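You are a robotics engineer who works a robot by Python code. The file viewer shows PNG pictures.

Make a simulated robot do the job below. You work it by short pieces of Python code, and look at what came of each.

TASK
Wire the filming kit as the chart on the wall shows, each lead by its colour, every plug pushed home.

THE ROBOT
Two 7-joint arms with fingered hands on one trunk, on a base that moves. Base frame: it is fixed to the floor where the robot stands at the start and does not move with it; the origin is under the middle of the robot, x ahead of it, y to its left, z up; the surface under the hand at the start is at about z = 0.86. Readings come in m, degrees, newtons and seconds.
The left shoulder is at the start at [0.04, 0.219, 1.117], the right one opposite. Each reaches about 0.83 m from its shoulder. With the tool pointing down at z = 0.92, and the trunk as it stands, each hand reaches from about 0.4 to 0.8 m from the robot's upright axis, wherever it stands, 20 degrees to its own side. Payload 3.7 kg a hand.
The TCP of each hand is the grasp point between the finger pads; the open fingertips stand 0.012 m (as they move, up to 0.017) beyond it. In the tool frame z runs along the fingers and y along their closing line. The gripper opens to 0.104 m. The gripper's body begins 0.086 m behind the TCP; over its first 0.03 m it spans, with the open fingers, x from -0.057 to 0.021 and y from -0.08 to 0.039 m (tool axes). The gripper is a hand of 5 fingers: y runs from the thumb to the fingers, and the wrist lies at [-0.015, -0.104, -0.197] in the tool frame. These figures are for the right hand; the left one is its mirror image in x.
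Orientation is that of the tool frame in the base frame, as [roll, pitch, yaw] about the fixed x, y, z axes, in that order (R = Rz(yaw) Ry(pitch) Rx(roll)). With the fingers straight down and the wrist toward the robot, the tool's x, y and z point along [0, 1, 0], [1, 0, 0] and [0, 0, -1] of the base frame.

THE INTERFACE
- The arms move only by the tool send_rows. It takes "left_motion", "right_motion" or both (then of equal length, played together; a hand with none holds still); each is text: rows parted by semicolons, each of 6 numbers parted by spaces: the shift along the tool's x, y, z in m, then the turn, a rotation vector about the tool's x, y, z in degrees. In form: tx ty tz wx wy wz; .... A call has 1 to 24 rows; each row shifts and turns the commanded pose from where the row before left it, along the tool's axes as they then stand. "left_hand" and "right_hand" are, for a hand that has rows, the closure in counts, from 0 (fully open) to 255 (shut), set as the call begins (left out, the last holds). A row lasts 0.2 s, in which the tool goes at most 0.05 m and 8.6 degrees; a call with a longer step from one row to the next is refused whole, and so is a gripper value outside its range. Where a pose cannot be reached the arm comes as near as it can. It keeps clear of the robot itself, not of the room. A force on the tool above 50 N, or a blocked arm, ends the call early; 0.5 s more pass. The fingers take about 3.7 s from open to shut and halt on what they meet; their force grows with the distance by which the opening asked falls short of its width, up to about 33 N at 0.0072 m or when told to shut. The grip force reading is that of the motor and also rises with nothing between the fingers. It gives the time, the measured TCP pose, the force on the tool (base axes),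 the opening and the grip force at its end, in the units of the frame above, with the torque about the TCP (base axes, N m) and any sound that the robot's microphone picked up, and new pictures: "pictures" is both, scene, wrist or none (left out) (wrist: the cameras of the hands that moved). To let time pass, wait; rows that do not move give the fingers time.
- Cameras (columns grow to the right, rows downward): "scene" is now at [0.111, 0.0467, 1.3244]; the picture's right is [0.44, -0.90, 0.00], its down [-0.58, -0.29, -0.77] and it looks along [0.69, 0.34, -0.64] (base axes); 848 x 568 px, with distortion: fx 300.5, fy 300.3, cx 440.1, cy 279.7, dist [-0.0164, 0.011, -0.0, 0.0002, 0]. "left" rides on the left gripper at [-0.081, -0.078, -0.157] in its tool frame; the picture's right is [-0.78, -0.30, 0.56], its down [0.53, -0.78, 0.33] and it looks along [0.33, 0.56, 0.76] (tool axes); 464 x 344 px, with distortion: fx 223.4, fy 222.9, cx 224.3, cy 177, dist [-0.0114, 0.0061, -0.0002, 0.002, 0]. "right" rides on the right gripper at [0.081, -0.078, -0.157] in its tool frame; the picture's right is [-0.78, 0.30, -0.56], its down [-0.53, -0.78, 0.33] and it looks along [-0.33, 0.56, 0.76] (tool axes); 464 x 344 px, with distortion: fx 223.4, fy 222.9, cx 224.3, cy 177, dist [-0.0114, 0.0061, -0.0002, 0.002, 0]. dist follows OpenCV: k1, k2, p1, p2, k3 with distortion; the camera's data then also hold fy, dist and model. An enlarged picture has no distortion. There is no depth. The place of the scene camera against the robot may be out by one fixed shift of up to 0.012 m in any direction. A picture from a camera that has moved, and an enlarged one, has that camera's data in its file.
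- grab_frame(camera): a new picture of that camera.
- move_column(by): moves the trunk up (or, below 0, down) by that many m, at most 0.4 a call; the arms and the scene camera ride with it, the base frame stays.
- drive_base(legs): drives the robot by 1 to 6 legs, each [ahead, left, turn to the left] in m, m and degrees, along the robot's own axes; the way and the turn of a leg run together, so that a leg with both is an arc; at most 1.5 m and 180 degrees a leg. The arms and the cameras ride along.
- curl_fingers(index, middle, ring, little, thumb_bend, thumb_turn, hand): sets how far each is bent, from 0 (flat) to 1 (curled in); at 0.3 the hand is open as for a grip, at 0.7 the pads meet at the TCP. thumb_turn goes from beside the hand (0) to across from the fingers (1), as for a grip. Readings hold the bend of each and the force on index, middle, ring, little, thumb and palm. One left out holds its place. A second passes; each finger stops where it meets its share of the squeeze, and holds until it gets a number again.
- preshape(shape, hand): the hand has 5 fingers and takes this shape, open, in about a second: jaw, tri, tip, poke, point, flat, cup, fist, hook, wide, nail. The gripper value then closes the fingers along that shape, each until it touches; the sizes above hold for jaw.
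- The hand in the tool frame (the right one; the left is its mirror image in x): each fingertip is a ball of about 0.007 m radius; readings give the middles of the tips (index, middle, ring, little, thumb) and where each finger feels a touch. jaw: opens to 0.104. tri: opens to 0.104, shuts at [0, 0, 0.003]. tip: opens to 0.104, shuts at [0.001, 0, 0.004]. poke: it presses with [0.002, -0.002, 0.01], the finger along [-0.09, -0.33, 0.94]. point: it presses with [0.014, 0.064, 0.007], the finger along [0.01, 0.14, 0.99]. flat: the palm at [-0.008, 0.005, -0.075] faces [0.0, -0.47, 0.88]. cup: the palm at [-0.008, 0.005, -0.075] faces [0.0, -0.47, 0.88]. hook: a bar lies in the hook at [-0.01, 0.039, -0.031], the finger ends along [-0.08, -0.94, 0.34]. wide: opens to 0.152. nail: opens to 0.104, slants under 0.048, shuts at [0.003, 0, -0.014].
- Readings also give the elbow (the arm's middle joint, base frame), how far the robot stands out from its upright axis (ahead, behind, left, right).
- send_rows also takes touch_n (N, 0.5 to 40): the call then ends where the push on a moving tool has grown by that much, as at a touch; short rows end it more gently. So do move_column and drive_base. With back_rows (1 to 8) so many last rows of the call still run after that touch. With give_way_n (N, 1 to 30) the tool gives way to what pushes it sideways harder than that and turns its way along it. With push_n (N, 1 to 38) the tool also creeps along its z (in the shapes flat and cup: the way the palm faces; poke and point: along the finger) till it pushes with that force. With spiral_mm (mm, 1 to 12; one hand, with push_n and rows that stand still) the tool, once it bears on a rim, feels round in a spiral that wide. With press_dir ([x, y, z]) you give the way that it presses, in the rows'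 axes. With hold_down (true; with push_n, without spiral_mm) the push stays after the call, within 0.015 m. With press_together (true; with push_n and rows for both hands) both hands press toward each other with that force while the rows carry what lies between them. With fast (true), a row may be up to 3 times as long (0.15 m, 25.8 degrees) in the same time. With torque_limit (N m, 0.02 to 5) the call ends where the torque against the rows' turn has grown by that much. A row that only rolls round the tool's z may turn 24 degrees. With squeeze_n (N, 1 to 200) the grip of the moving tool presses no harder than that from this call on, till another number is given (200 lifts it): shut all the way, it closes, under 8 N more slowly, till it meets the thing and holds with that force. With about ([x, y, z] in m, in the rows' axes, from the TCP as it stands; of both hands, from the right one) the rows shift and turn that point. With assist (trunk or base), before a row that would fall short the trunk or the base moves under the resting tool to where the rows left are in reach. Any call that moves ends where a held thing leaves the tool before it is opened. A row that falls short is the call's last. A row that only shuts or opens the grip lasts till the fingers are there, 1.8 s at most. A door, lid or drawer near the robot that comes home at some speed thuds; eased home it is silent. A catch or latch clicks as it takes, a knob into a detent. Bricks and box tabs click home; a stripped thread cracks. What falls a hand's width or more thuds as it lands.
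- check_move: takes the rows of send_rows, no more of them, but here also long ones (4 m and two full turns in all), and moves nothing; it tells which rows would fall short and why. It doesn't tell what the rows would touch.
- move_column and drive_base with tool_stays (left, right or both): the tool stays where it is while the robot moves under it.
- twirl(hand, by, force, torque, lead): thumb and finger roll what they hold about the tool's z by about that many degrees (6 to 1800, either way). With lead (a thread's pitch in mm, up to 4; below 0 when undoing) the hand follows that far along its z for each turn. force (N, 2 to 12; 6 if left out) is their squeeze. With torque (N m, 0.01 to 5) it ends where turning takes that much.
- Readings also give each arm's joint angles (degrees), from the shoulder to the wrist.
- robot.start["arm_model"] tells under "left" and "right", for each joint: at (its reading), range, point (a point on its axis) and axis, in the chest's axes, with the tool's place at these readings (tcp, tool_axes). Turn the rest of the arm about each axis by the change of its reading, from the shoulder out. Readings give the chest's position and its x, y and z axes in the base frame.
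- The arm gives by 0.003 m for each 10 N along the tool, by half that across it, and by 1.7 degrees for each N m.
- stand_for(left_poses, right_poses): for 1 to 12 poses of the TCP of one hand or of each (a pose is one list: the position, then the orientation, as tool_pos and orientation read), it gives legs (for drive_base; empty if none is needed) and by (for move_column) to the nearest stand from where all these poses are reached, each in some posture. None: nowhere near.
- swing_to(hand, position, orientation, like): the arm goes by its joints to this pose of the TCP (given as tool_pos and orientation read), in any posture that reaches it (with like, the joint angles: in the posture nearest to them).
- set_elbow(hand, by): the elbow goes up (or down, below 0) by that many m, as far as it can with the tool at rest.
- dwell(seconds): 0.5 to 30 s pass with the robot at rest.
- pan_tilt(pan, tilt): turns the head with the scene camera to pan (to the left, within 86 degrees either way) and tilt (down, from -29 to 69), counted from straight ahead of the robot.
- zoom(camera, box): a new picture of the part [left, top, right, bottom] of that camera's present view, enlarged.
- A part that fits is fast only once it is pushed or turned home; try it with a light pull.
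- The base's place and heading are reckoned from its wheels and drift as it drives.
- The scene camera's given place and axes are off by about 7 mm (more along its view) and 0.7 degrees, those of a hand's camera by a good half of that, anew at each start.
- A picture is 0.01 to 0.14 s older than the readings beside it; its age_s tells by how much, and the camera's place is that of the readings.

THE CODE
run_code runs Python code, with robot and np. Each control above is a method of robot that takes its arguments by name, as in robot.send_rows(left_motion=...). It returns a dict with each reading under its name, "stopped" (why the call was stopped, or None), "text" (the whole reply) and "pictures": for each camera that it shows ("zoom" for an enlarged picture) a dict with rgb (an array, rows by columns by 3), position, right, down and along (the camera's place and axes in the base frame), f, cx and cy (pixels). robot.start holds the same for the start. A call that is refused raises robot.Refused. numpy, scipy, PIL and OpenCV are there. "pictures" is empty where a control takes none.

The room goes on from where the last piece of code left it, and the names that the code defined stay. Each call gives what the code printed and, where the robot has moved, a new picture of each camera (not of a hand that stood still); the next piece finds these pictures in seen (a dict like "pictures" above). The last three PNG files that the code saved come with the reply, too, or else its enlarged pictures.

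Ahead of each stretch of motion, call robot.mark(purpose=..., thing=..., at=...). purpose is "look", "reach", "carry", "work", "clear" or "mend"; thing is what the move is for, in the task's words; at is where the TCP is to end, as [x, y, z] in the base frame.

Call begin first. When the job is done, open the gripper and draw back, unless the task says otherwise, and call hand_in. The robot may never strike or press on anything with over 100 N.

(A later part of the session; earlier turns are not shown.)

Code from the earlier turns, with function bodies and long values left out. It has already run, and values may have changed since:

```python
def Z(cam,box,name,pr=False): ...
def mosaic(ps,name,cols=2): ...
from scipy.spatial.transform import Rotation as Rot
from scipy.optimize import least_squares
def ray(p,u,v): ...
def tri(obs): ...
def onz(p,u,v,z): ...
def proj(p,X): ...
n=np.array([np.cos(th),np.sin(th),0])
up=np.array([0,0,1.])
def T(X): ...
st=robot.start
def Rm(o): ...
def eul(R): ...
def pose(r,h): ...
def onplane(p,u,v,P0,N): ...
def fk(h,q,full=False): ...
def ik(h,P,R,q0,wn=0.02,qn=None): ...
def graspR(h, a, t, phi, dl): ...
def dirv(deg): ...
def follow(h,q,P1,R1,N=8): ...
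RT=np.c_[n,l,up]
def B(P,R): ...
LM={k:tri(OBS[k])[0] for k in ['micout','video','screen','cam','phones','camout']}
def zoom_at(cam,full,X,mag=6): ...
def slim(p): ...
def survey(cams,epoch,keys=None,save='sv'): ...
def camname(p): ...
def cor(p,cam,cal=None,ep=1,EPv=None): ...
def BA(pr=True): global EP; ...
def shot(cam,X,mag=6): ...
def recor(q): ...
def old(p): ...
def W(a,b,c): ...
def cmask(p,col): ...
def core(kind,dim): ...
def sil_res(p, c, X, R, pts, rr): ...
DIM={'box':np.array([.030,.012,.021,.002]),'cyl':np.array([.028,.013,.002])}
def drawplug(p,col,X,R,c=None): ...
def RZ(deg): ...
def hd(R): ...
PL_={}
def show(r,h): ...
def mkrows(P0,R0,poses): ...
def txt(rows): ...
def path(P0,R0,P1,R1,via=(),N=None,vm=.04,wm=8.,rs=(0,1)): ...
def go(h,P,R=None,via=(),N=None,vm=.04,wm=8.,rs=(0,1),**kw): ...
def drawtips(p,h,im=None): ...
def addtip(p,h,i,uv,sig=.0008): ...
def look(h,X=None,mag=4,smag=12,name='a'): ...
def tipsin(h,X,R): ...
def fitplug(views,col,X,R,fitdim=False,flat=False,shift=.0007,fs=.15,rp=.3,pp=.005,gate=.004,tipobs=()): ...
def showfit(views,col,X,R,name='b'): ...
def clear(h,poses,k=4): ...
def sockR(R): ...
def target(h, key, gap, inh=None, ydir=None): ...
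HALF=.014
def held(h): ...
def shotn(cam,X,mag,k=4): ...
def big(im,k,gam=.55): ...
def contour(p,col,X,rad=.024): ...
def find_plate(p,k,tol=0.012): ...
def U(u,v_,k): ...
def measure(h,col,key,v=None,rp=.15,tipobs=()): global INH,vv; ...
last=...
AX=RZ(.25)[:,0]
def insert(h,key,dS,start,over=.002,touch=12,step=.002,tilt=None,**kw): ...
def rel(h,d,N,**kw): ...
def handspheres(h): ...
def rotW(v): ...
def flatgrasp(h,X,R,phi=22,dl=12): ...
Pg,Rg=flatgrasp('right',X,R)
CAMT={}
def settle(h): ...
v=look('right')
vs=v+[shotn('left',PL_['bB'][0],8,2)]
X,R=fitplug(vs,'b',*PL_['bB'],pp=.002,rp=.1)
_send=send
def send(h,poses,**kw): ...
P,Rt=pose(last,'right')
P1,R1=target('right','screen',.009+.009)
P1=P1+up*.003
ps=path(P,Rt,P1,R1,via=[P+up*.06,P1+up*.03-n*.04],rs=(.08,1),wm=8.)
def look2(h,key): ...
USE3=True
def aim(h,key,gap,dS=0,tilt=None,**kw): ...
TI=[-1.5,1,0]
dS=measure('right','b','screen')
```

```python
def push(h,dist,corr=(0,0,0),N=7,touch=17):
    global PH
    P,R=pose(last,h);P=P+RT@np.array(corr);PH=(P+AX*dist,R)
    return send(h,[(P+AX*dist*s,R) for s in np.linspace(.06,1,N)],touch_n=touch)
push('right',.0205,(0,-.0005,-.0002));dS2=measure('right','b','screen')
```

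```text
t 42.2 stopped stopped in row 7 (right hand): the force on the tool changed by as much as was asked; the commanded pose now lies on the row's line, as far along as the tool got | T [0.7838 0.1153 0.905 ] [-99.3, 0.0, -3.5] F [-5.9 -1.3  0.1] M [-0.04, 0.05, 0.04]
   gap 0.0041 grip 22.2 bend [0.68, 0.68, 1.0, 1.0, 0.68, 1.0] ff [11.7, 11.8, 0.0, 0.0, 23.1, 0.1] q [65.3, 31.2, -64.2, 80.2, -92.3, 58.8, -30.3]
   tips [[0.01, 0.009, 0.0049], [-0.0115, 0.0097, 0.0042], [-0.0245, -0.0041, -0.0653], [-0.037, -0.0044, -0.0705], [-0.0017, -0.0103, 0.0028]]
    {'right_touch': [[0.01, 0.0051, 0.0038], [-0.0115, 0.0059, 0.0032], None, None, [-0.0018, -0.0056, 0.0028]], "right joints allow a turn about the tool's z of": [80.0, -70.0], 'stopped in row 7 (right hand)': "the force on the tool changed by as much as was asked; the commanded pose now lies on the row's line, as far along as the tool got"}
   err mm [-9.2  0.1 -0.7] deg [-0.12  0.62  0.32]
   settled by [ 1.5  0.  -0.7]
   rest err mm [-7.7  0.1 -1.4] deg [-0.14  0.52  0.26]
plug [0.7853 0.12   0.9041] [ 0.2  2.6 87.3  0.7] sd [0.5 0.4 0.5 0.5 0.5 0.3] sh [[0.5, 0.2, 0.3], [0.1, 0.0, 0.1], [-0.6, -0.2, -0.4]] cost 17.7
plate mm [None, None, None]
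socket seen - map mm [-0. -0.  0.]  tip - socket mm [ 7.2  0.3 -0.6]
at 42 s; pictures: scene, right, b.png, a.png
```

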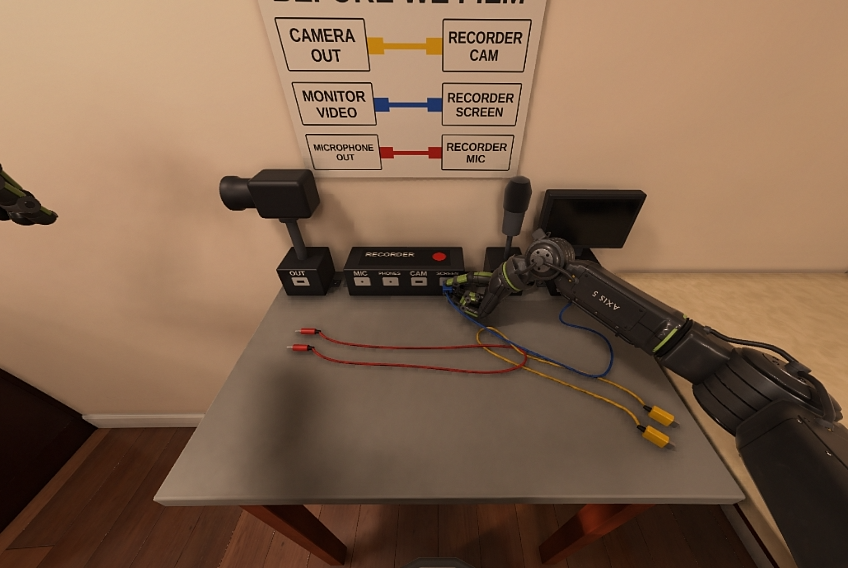

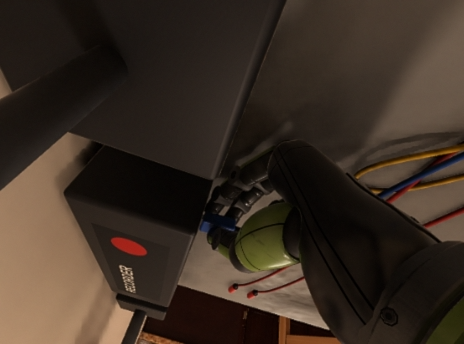

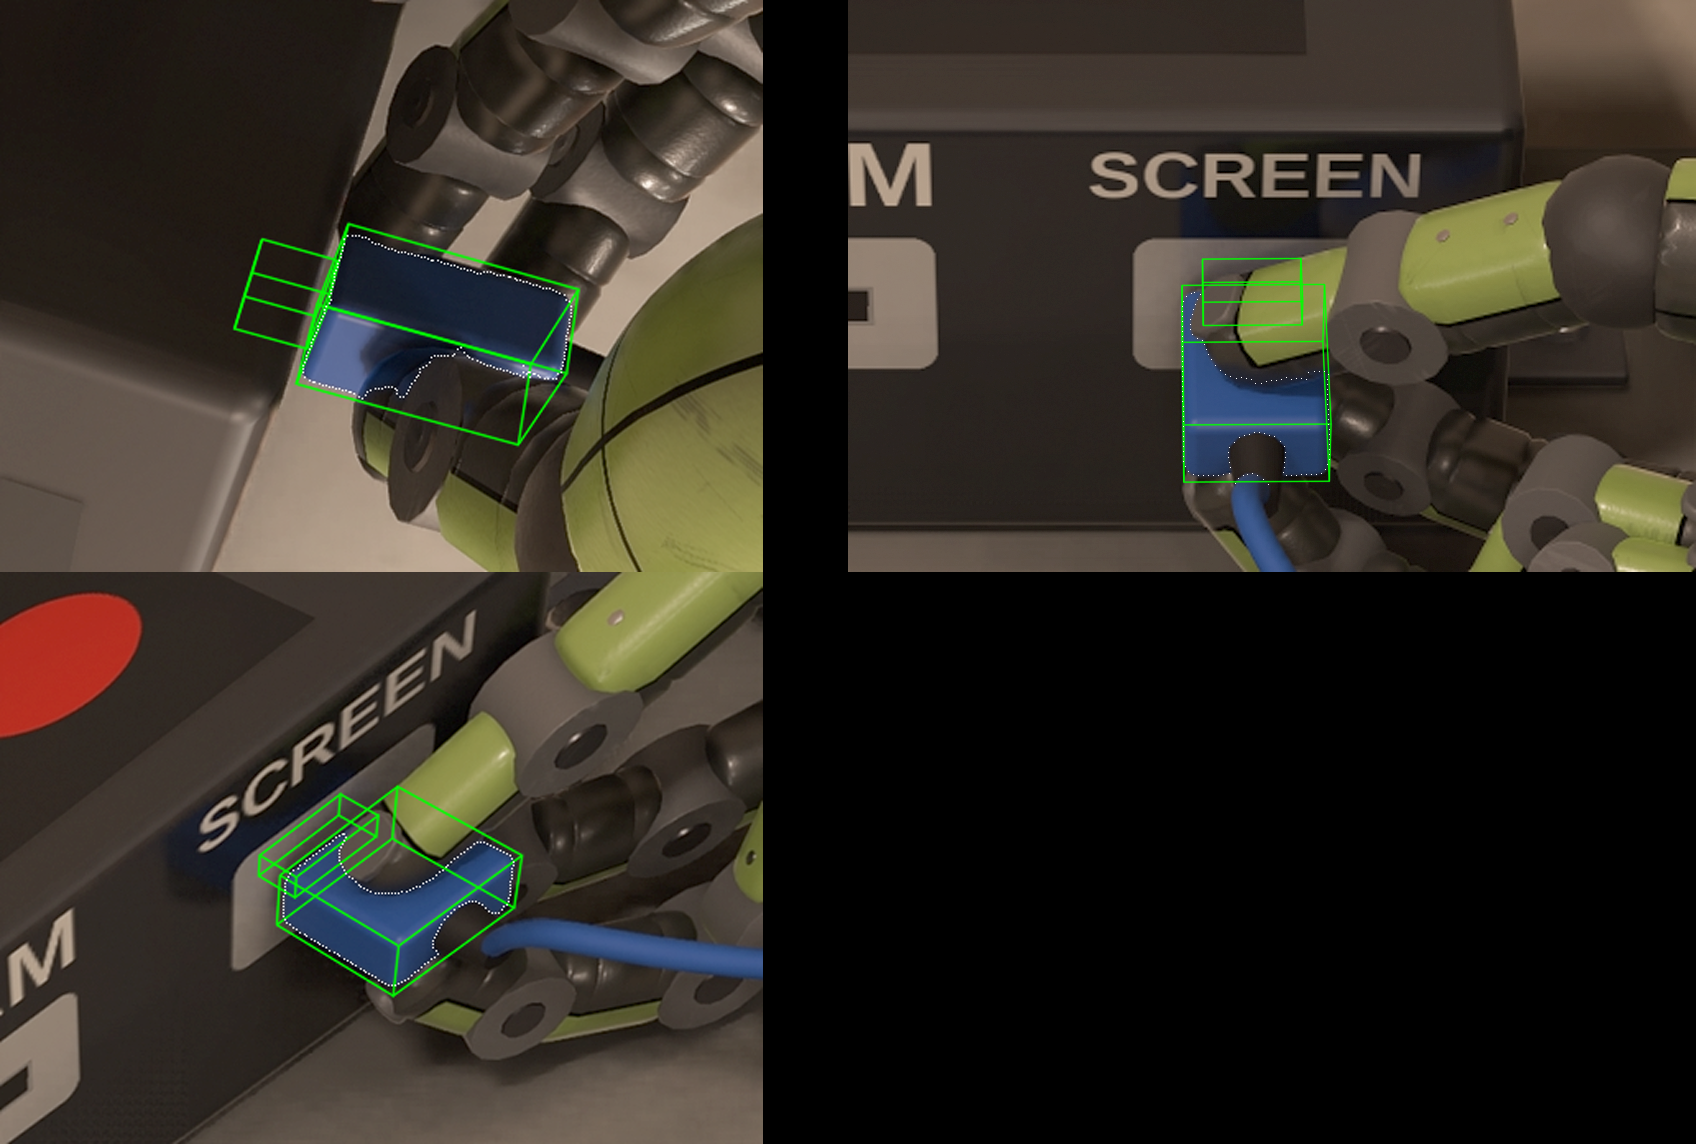

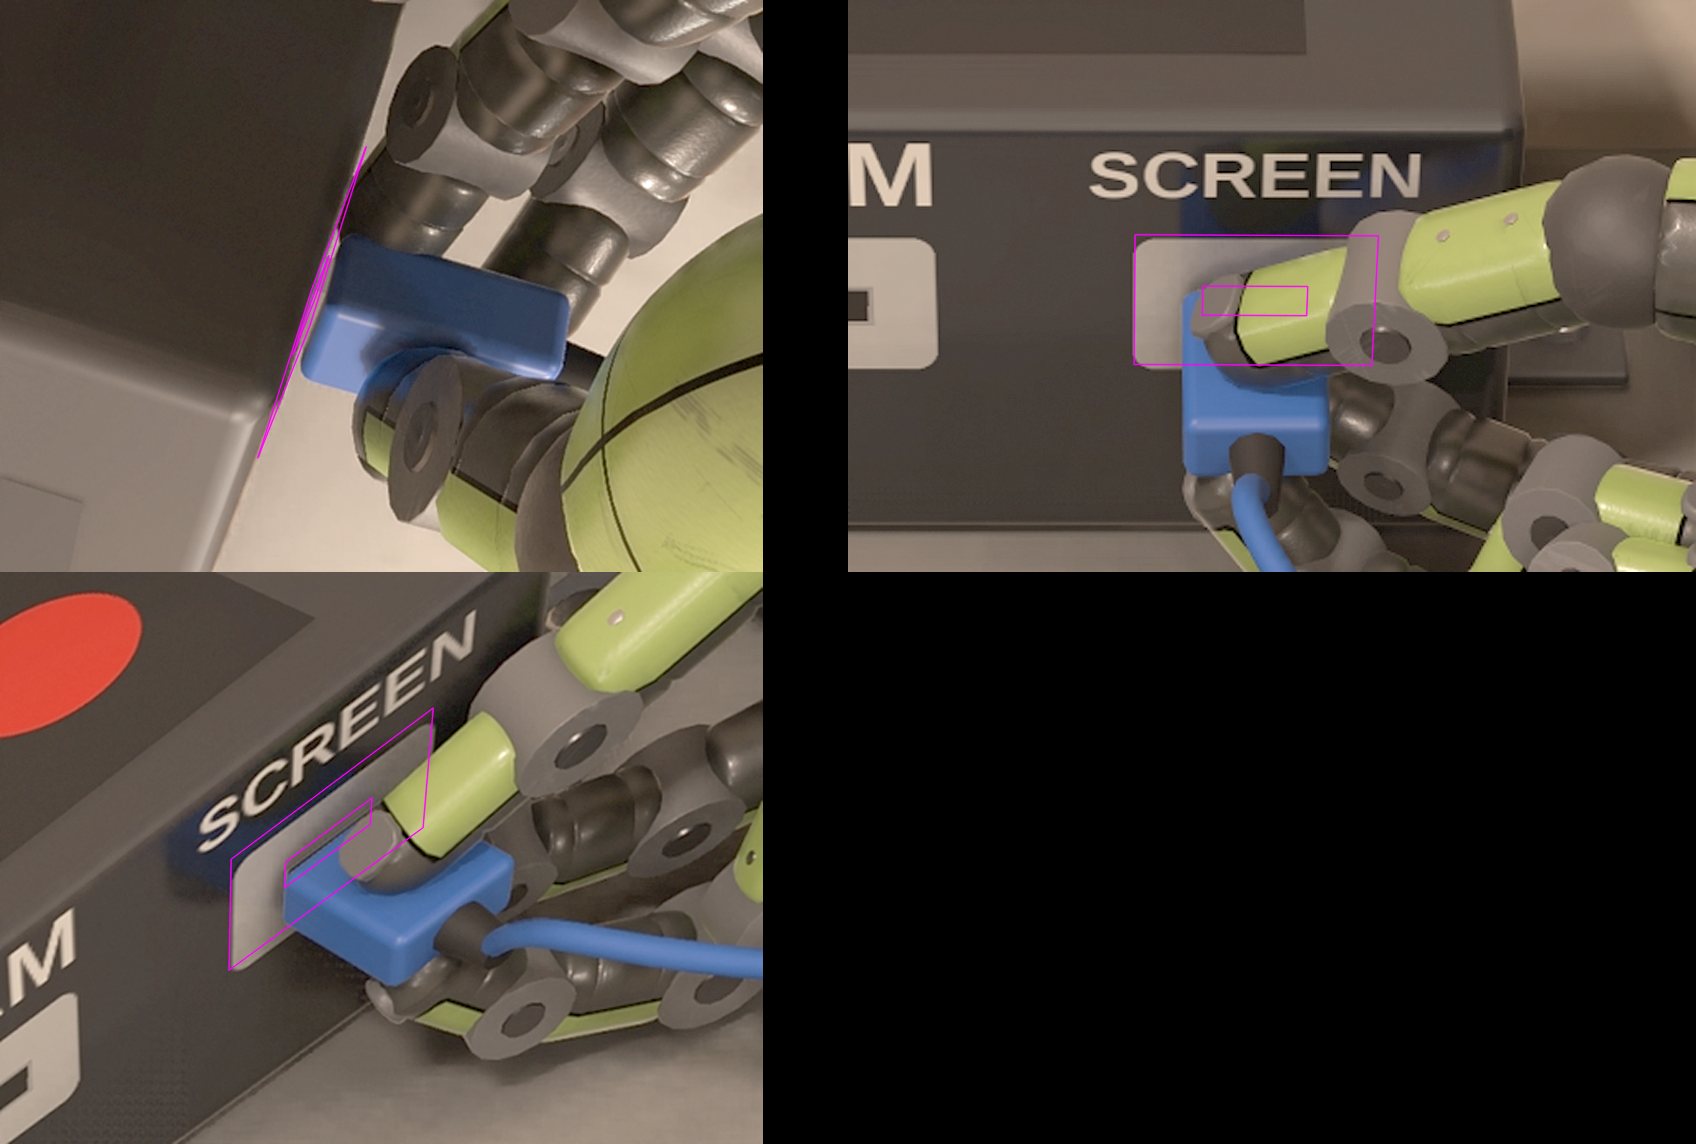

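```python
rel('right',AX*.011+up*.001,4,touch_n=21);dS2=measure('right','b','screen')
```

```text
t 43.3 stopped None | T [0.7871 0.1143 0.9036] [-99.2, 0.6, -3.0] F [-24.2  -2.8  -0.2] M [-0.05, 0.16, 0.09]
   gap 0.0046 grip 22.1 bend [0.69, 0.68, 1.0, 1.0, 0.68, 1.0] ff [27.2, 11.9, 0.0, 0.0, 24.2, 0.1] q [65.5, 30.2, -63.9, 77.7, -91.0, 59.6, -32.3]
   tips [[0.0098, 0.0093, 0.0043], [-0.0115, 0.0097, 0.0042], [-0.0245, -0.0041, -0.0653], [-0.037, -0.0044, -0.0705], [-0.0031, -0.0102, 0.0038]]
    {'right_touch': [[0.0108, 0.0071, 0.0085], [-0.0114, 0.0067, 0.0036], None, None, [-0.0026, -0.0058, 0.0035]], "right joints allow a turn about the tool's z of": [70.0, -70.0], 'heard': 'snap'}
   err mm [-9.2 -1.  -1.7] deg [0.33 0.62 0.56]
   settled by [-1.8  1.   0.9]
   rest err mm [-11.   -0.1  -0.8] deg [0.21 0.58 0.5 ]
plug [0.7848 0.1196 0.905 ] [ 0.5  2.8 86.8  1.6] sd [0.5 0.4 0.5 0.5 0.5 0.3] sh [[0.3, -0.2, 0.2], [-0.1, 0.2, -0.1], [-0.2, -0.1, -0.2]] cost 16.2
plate mm [None, None, None]
socket seen - map mm [-0.  0. -0.]  tip - socket mm [ 6.6 -0.   0.4]
at 43 s; pictures: scene, right, left, b.png, a.png
```

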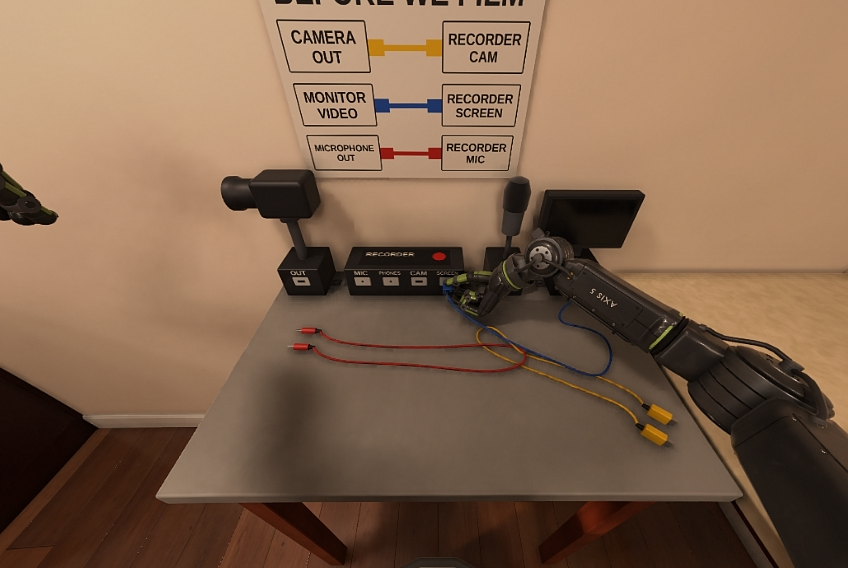

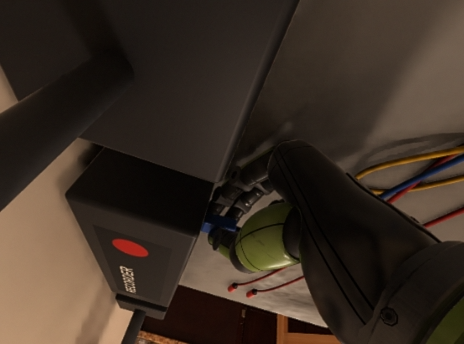

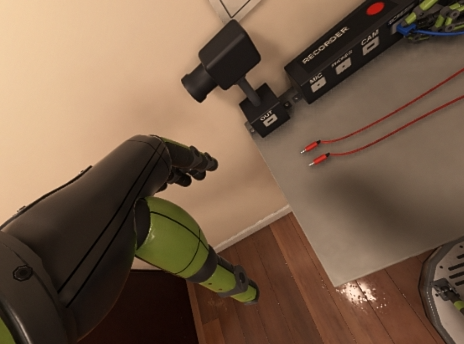

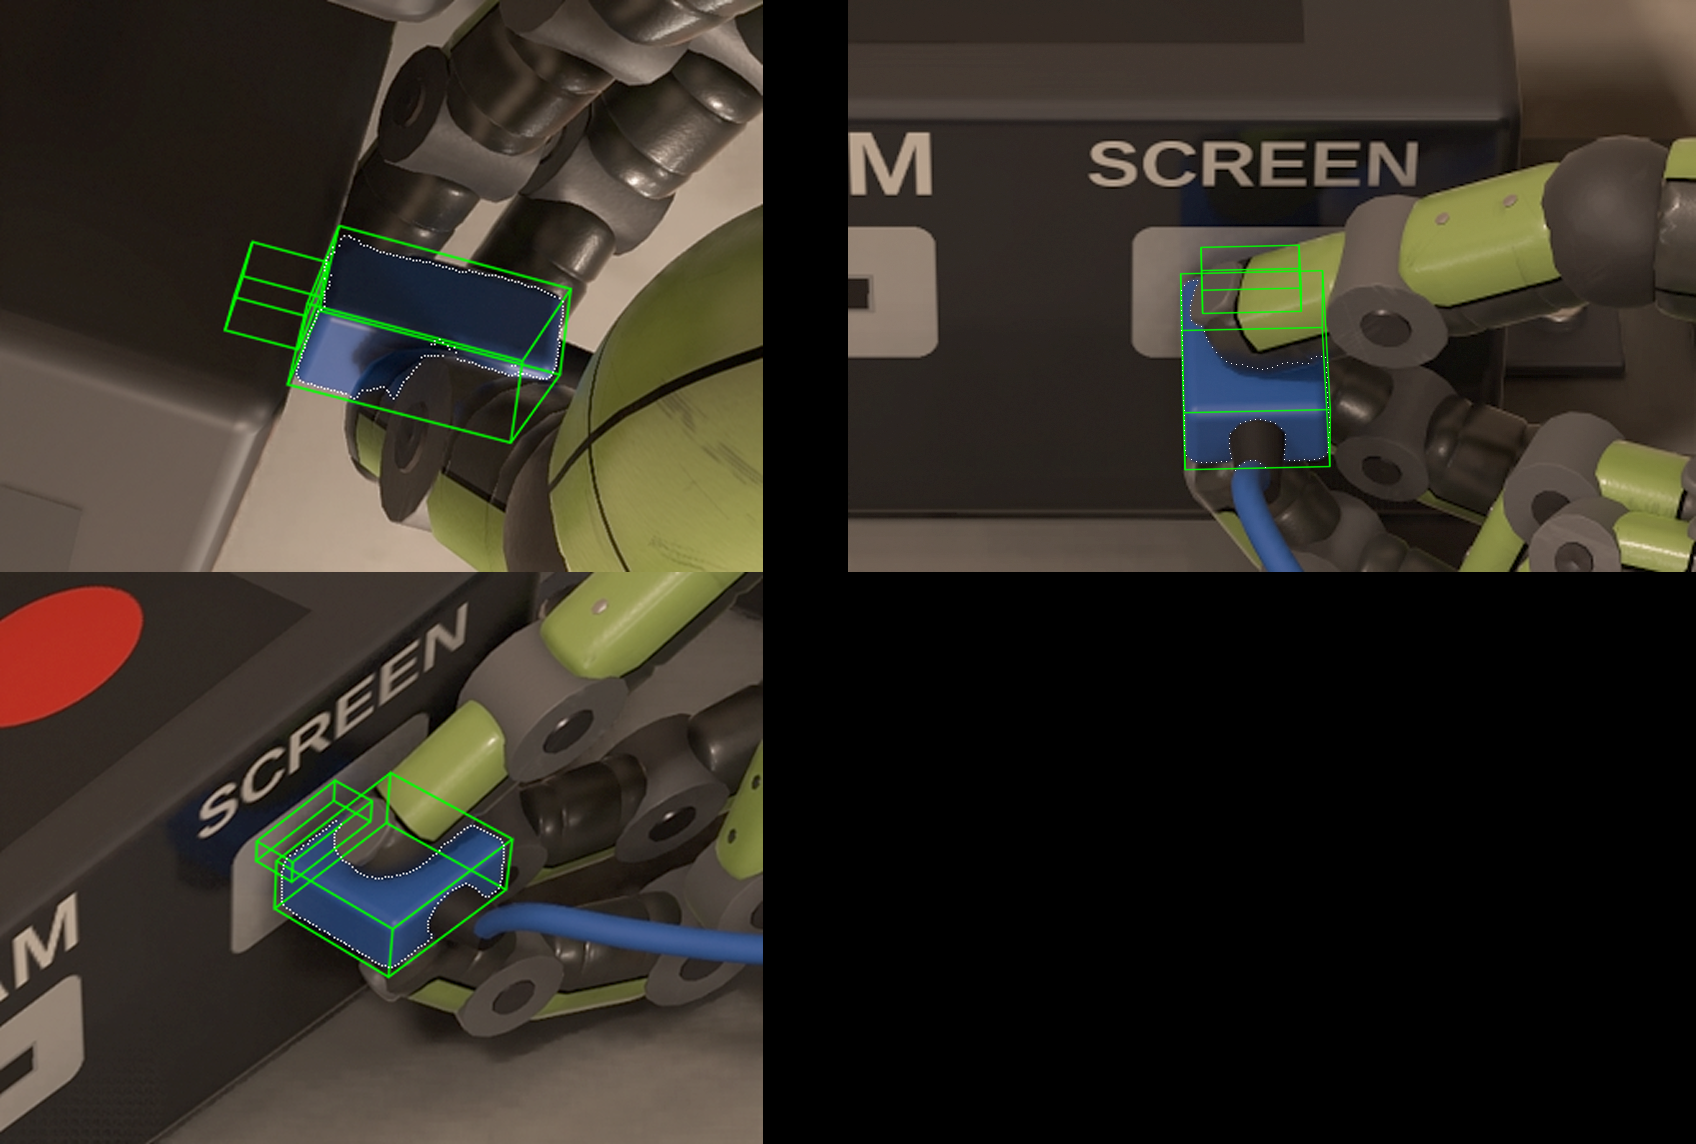

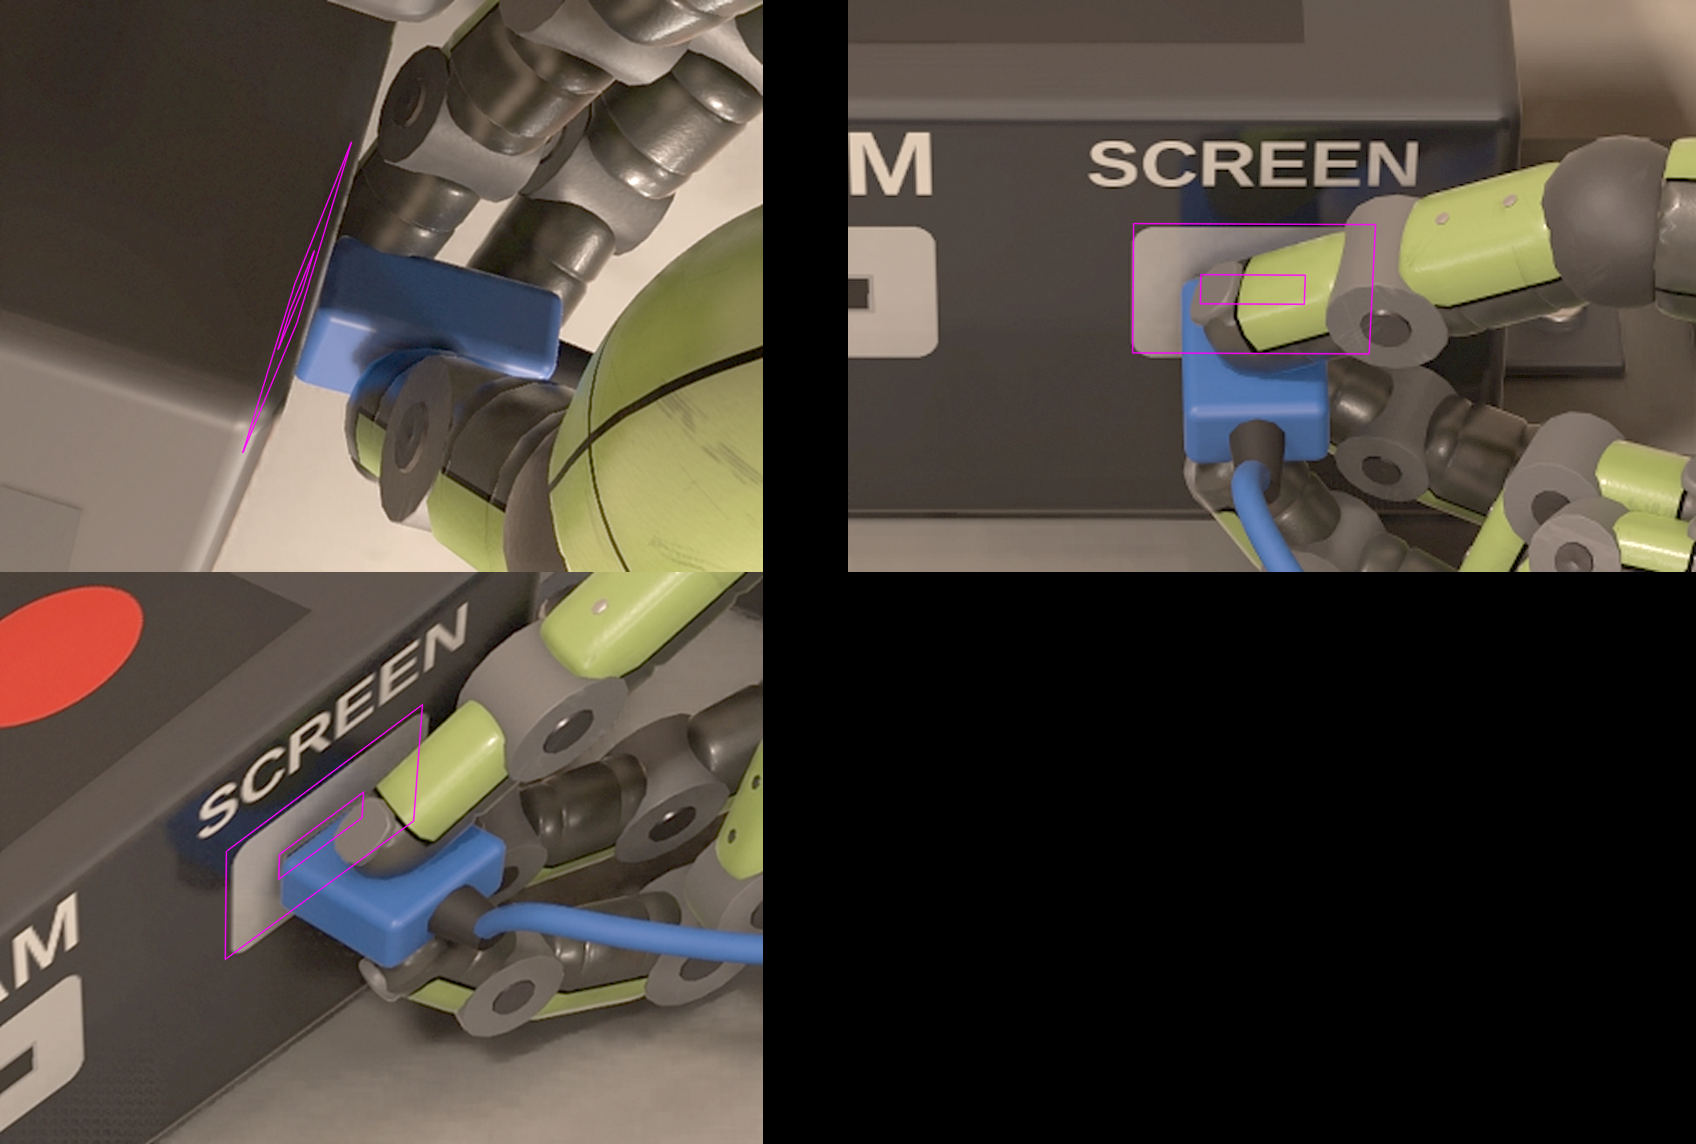

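```python
def relock(cam,keys=None):
    full=robot.grab_frame(camera=cam)['pictures'][cam];ob=[]
    for k in keys or LM:
        p=zoom_at(cam,full,LM[k],6 if cam=='scene' or np.linalg.norm(LM[k]-full['position'])>.3 else 4)
        if p is None: continue
        p=cor(p,cam);b=find_plate(p,k,.006)
        if b is not None: ob.append((p,k,b[0]))
    def ap(p,x):
        Q=Rot.from_rotvec(x[3:]).as_matrix();q=dict(p);q.update(position=p['position']+x[:3],right=Q@p['right'],down=Q@p['down'],along=Q@p['along']);return q
    x=least_squares(lambda x:np.r_[np.ravel([(proj(ap(p,x),LM[k])-uv)/.6 for p,k,uv in ob]),x[:3]/.001,x[3:]/.001],np.zeros(6),x_scale=.001).x
    print('   relock',cam,[o[1] for o in ob],(T(x[:3])*1000).round(1),(x[3:]*1000).round(1))
    return lambda p:ap(p,x)
def look2(h,key):
    Xc=(held(h)[0]+LM[key])/2;o='left' if h=='right' else 'right'
    v=[relock(h)(shotn(h,Xc,4.5,2)),relock('scene')(shotn('scene',Xc,16,2))]
    if USE3 and shot(o,Xc,7) is not None: v.append(relock(o)(shotn(o,Xc,7,2)))
    return v
dS2=measure('right','b','screen')
def seated(key,col,cams=('scene',),name='c'):
    R=np.c_[AX,up,np.cross(AX,up)];X=LM[key]-AX*(HALF+.0005)
    v=[relock(c)(shotn(c,X,16 if c=='scene' else 7,2)) for c in cams]
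    kind='cyl' if col=='r' else 'box';pts,rr=core(kind,DIM[kind]);cs=[contour(p,col,X) for p in v]
    def mk(x):
        Rn=Rot.from_rotvec(x[3:6]).as_matrix()@R;return LM[key]+R@x[:3]+AX*.004-Rn[:,0]*(HALF+.004),Rn
    def f(x,soft):
        r_=np.concatenate([sil_res(p,c,*mk(x),pts,rr) for p,c in zip(v,cs)])*1000/soft
        return np.r_[.3*r_/np.sqrt(1+r_**2),x[0]/.005,x[1:3]/.00015,x[3:]/.05]
    x=np.zeros(6)
    for soft in(1,.4,.12): x=least_squares(f,x,args=(soft,),x_scale=[.001]*3+[.05]*3).x
    X,Rn=mk(x);print(key,'gap mm',round(-x[0]*1000,2),(x[1:3]*1000).round(2),hd(Rn))
    fitplug.cs=cs;fitplug.sh=np.zeros((len(v),3));showfit(v,col,X,Rn,name);return v
seated('screen','b');seated('screen','b',('scene','left'));seated('video','b');
```

```text
relock right ['dot'] [ 0.3 -0.2 -0.4] [-0.1 -0.  -0.1]
   relock scene ['cam', 'phones', 'camout', 'mic', 'dot'] [ 0.5 -0.1 -0.1] [ 0.6  0.2 -0.5]
   relock left ['cam', 'phones', 'camout', 'mic', 'dot'] [0.6 0.6 0.3] [ 0.7 -0.1 -0.1]
plug [0.7855 0.1197 0.9047] [ 0.6  2.9 86.7  1.6] sd [0.5 0.4 0.5 0.5 0.5 0.3] sh [[0.0, -0.5, 0.0], [0.0, 0.1, -0.0], [-0.0, 0.4, 0.0]] cost 16.9
plate mm [None, None, None]
socket seen - map mm [-0.  0. -0.]  tip - socket mm [7.3 0.1 0.2]
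   relock scene ['cam', 'phones', 'camout', 'mic', 'dot'] [ 0.5 -0.1 -0.1] [ 0.6  0.2 -0.5]
screen gap mm 2.58 [-0.01 -0.04] [ 0.2  1.3 87.8  1.8]
   relock scene ['cam', 'phones', 'camout', 'mic', 'dot'] [ 0.5 -0.1 -0.1] [ 0.6  0.2 -0.5]
   relock left ['cam', 'phones', 'camout', 'mic', 'dot'] [0.6 0.6 0.3] [ 0.7 -0.1 -0.1]
screen gap mm 1.2 [-0.06 -0.05] [ 0.3  3.9 85.5  2.1]
   relock scene ['cam', 'phones', 'camout', 'mic', 'dot'] [ 0.5 -0.1 -0.1] [ 0.6  0.2 -0.5]
video gap mm -0.0 [0. 0.] [ 0.2  0.  90.   0. ]
at 43 s; pictures: b.png, a.png, c.png
```

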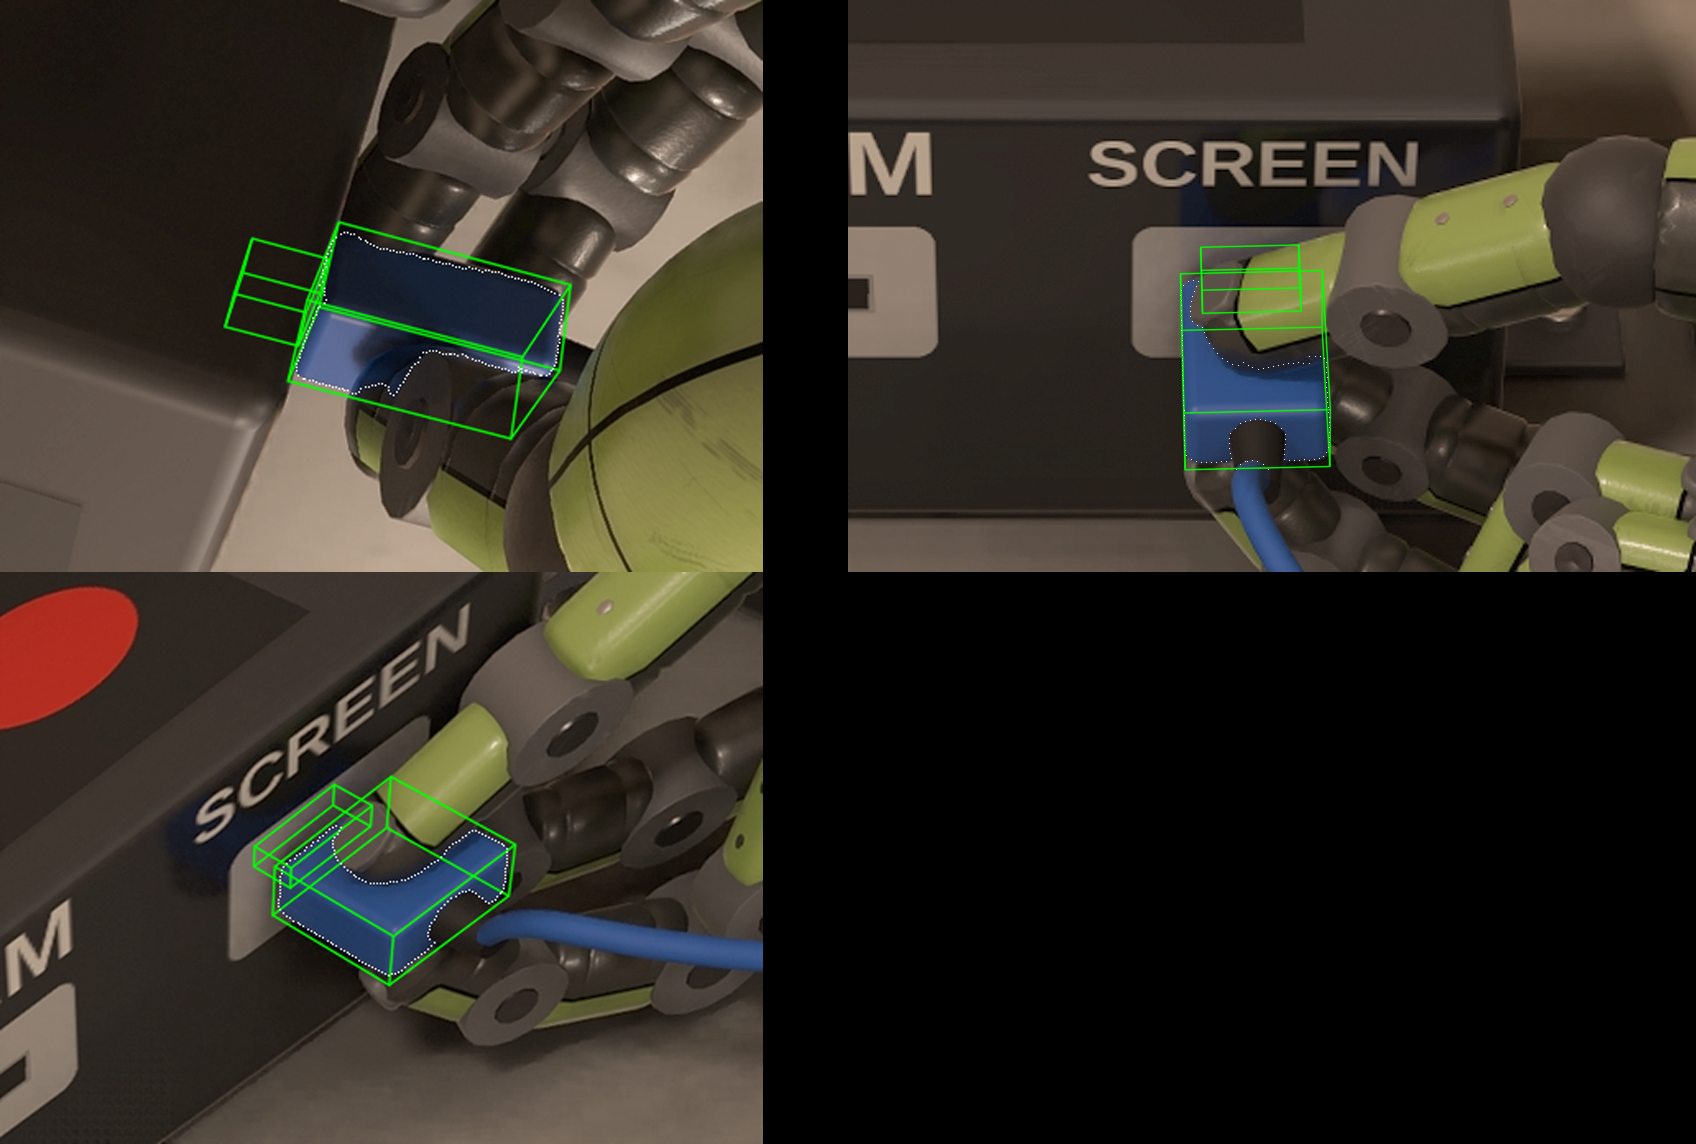

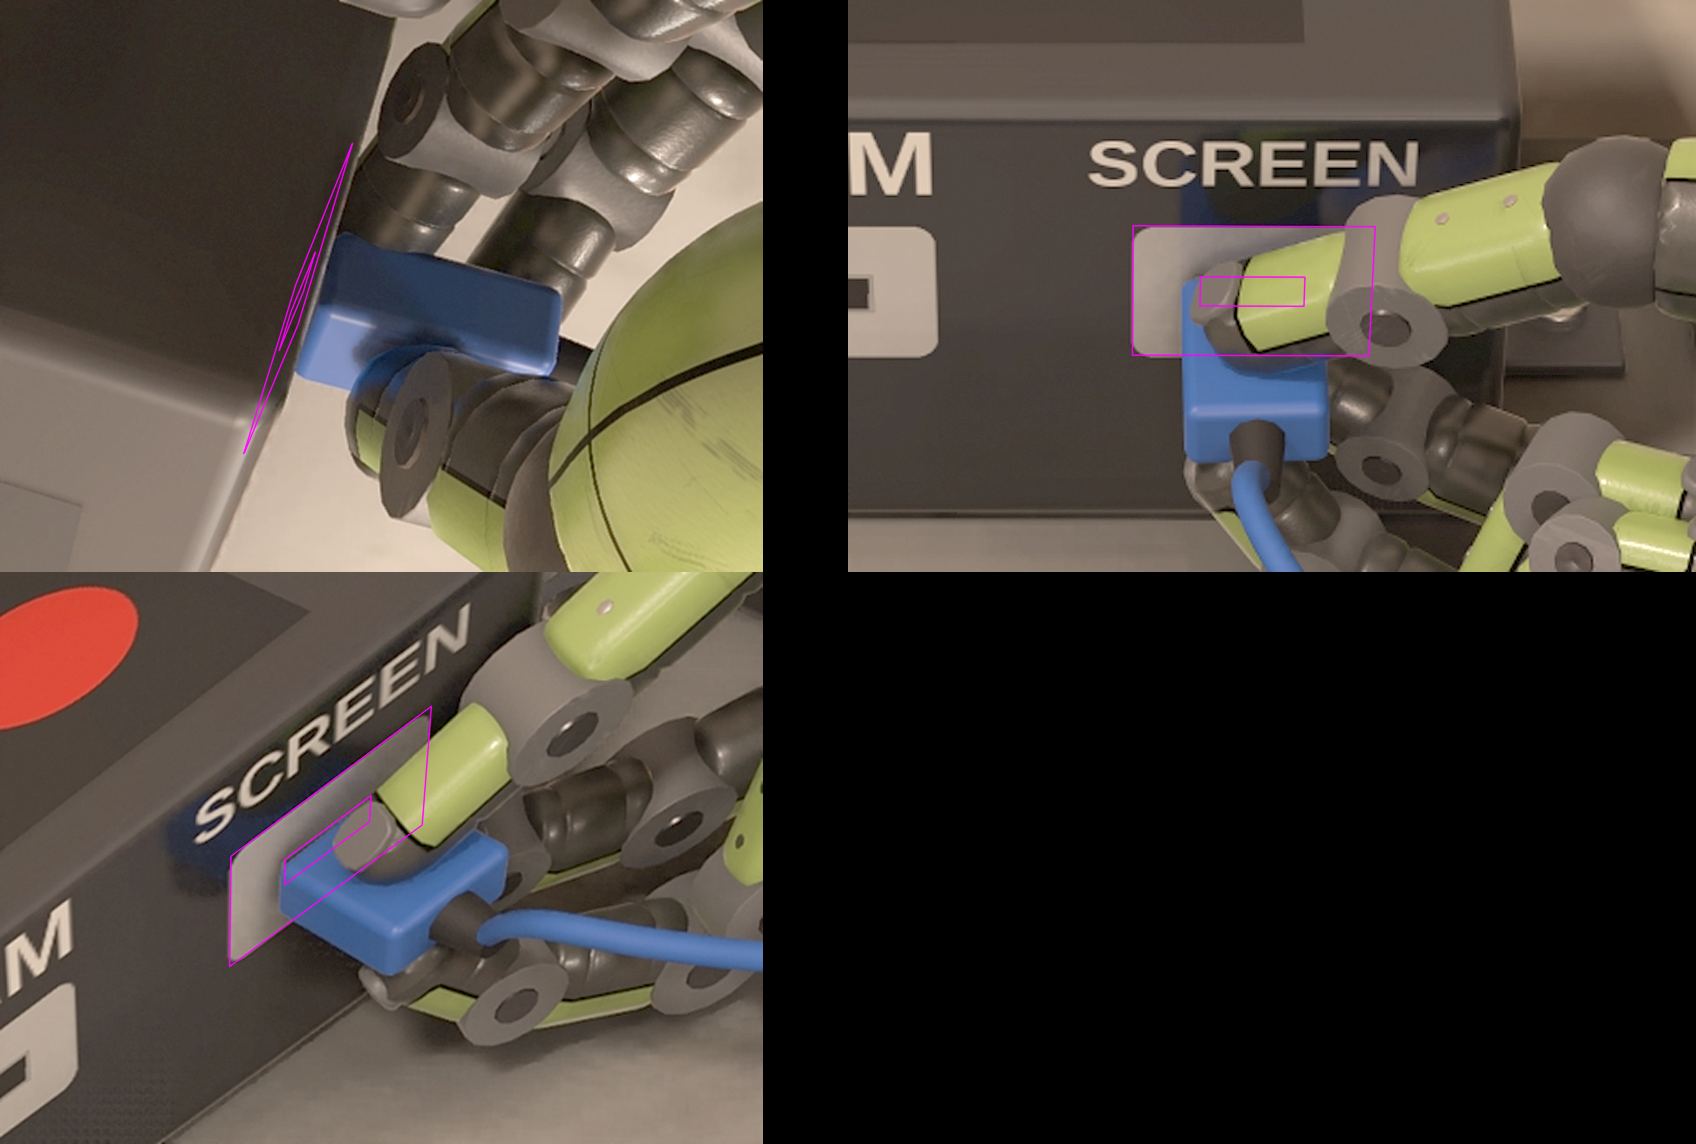

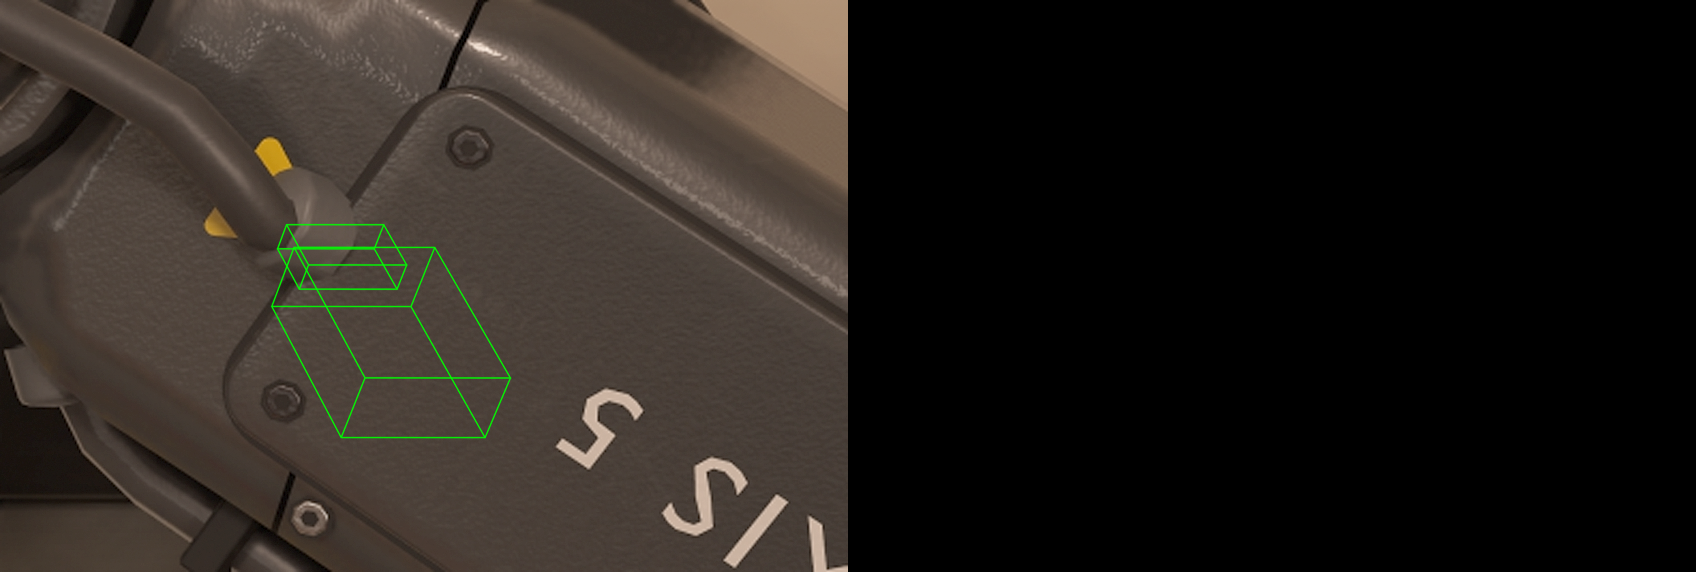

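```python
P,Rt=pose(last,'right');c=LM['screen']-up*.011
ps=[(c+rotW(np.array([0,4.5,1.5])*s)@(P-c),rotW(np.array([0,4.5,1.5])*s)@Rt) for s in(.5,1)]
clear('right',ps)
send('right',ps,touch_n=10);dS2=measure('right','b','screen');seated('screen','b',('scene','left'));
```

```text
clearance [(('cam', 'mic'), (-0.0046, 1)), (('index', 'rec'), (0.0018, 1)), (('cam', 'mon'), (0.0028, 1)), (('pip', 'table'), (0.0037, 0))]
t 44.1 stopped None | T [0.7883 0.1142 0.9053] [-101.1, 4.9, -1.2] F [-26.3  -3.1  -1.5] M [-0.09, 0.19, 0.08]
   gap 0.0043 grip 22.4 bend [0.69, 0.67, 1.0, 1.0, 0.68, 1.0] ff [26.8, 12.1, 0.0, 0.0, 23.0, 0.1] q [67.3, 28.0, -63.4, 72.2, -86.5, 65.1, -35.2]
   tips [[0.0078, 0.0082, 0.0036], [-0.0115, 0.0097, 0.0042], [-0.0245, -0.0041, -0.0653], [-0.037, -0.0044, -0.0705], [-0.0039, -0.0093, 0.0022]]
    {'right_touch': [[0.0109, 0.007, 0.0073], [-0.0124, 0.006, 0.0037], None, None, [-0.0029, -0.006, 0.0024]], "right joints allow a turn about the tool's z of": [60.0, -80.0]}
   err mm [ 2.1 -0.6 -0.4] deg [-0.15  0.23  0.45]
   settled by [0.3 0.5 0.6]
   rest err mm [ 2.3 -0.2  0.2] deg [-0.14  0.11  0.3 ]
   relock right ['dot'] [-1.7 -0.  -0.8] [-0.2  0.1  0.3]
   relock scene ['cam', 'phones', 'camout', 'mic', 'dot'] [ 0.6  0.  -0.2] [ 0.5  0.1 -0.4]
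   relock left ['cam', 'phones', 'camout', 'mic', 'dot'] [0.  0.1 0.7] [-0.  -0.3  0.1]
plug [0.7862 0.1195 0.9055] [ 2.3  0.6 87.1  2.8] sd [0.6 0.5 0.5 0.7 0.9 0.4] sh [[-0.2, -0.3, -0.1], [0.1, 0.0, 0.1], [0.1, 0.3, 0.0]] cost 17.6
plate mm [None, None, None]
socket seen - map mm [ 0.  0. -0.]  tip - socket mm [8.  0.6 0.1]
   relock scene ['cam', 'phones', 'camout', 'mic', 'dot'] [ 0.6  0.  -0.2] [ 0.5  0.1 -0.4]
   relock left ['cam', 'phones', 'camout', 'mic', 'dot'] [0.  0.1 0.7] [-0.  -0.3  0.1]
screen gap mm 0.23 [-0.04 -0.03] [ 1.6  1.2 87.4  2.4]
at 44 s; pictures: scene, right, b.png, a.png, c.png
```

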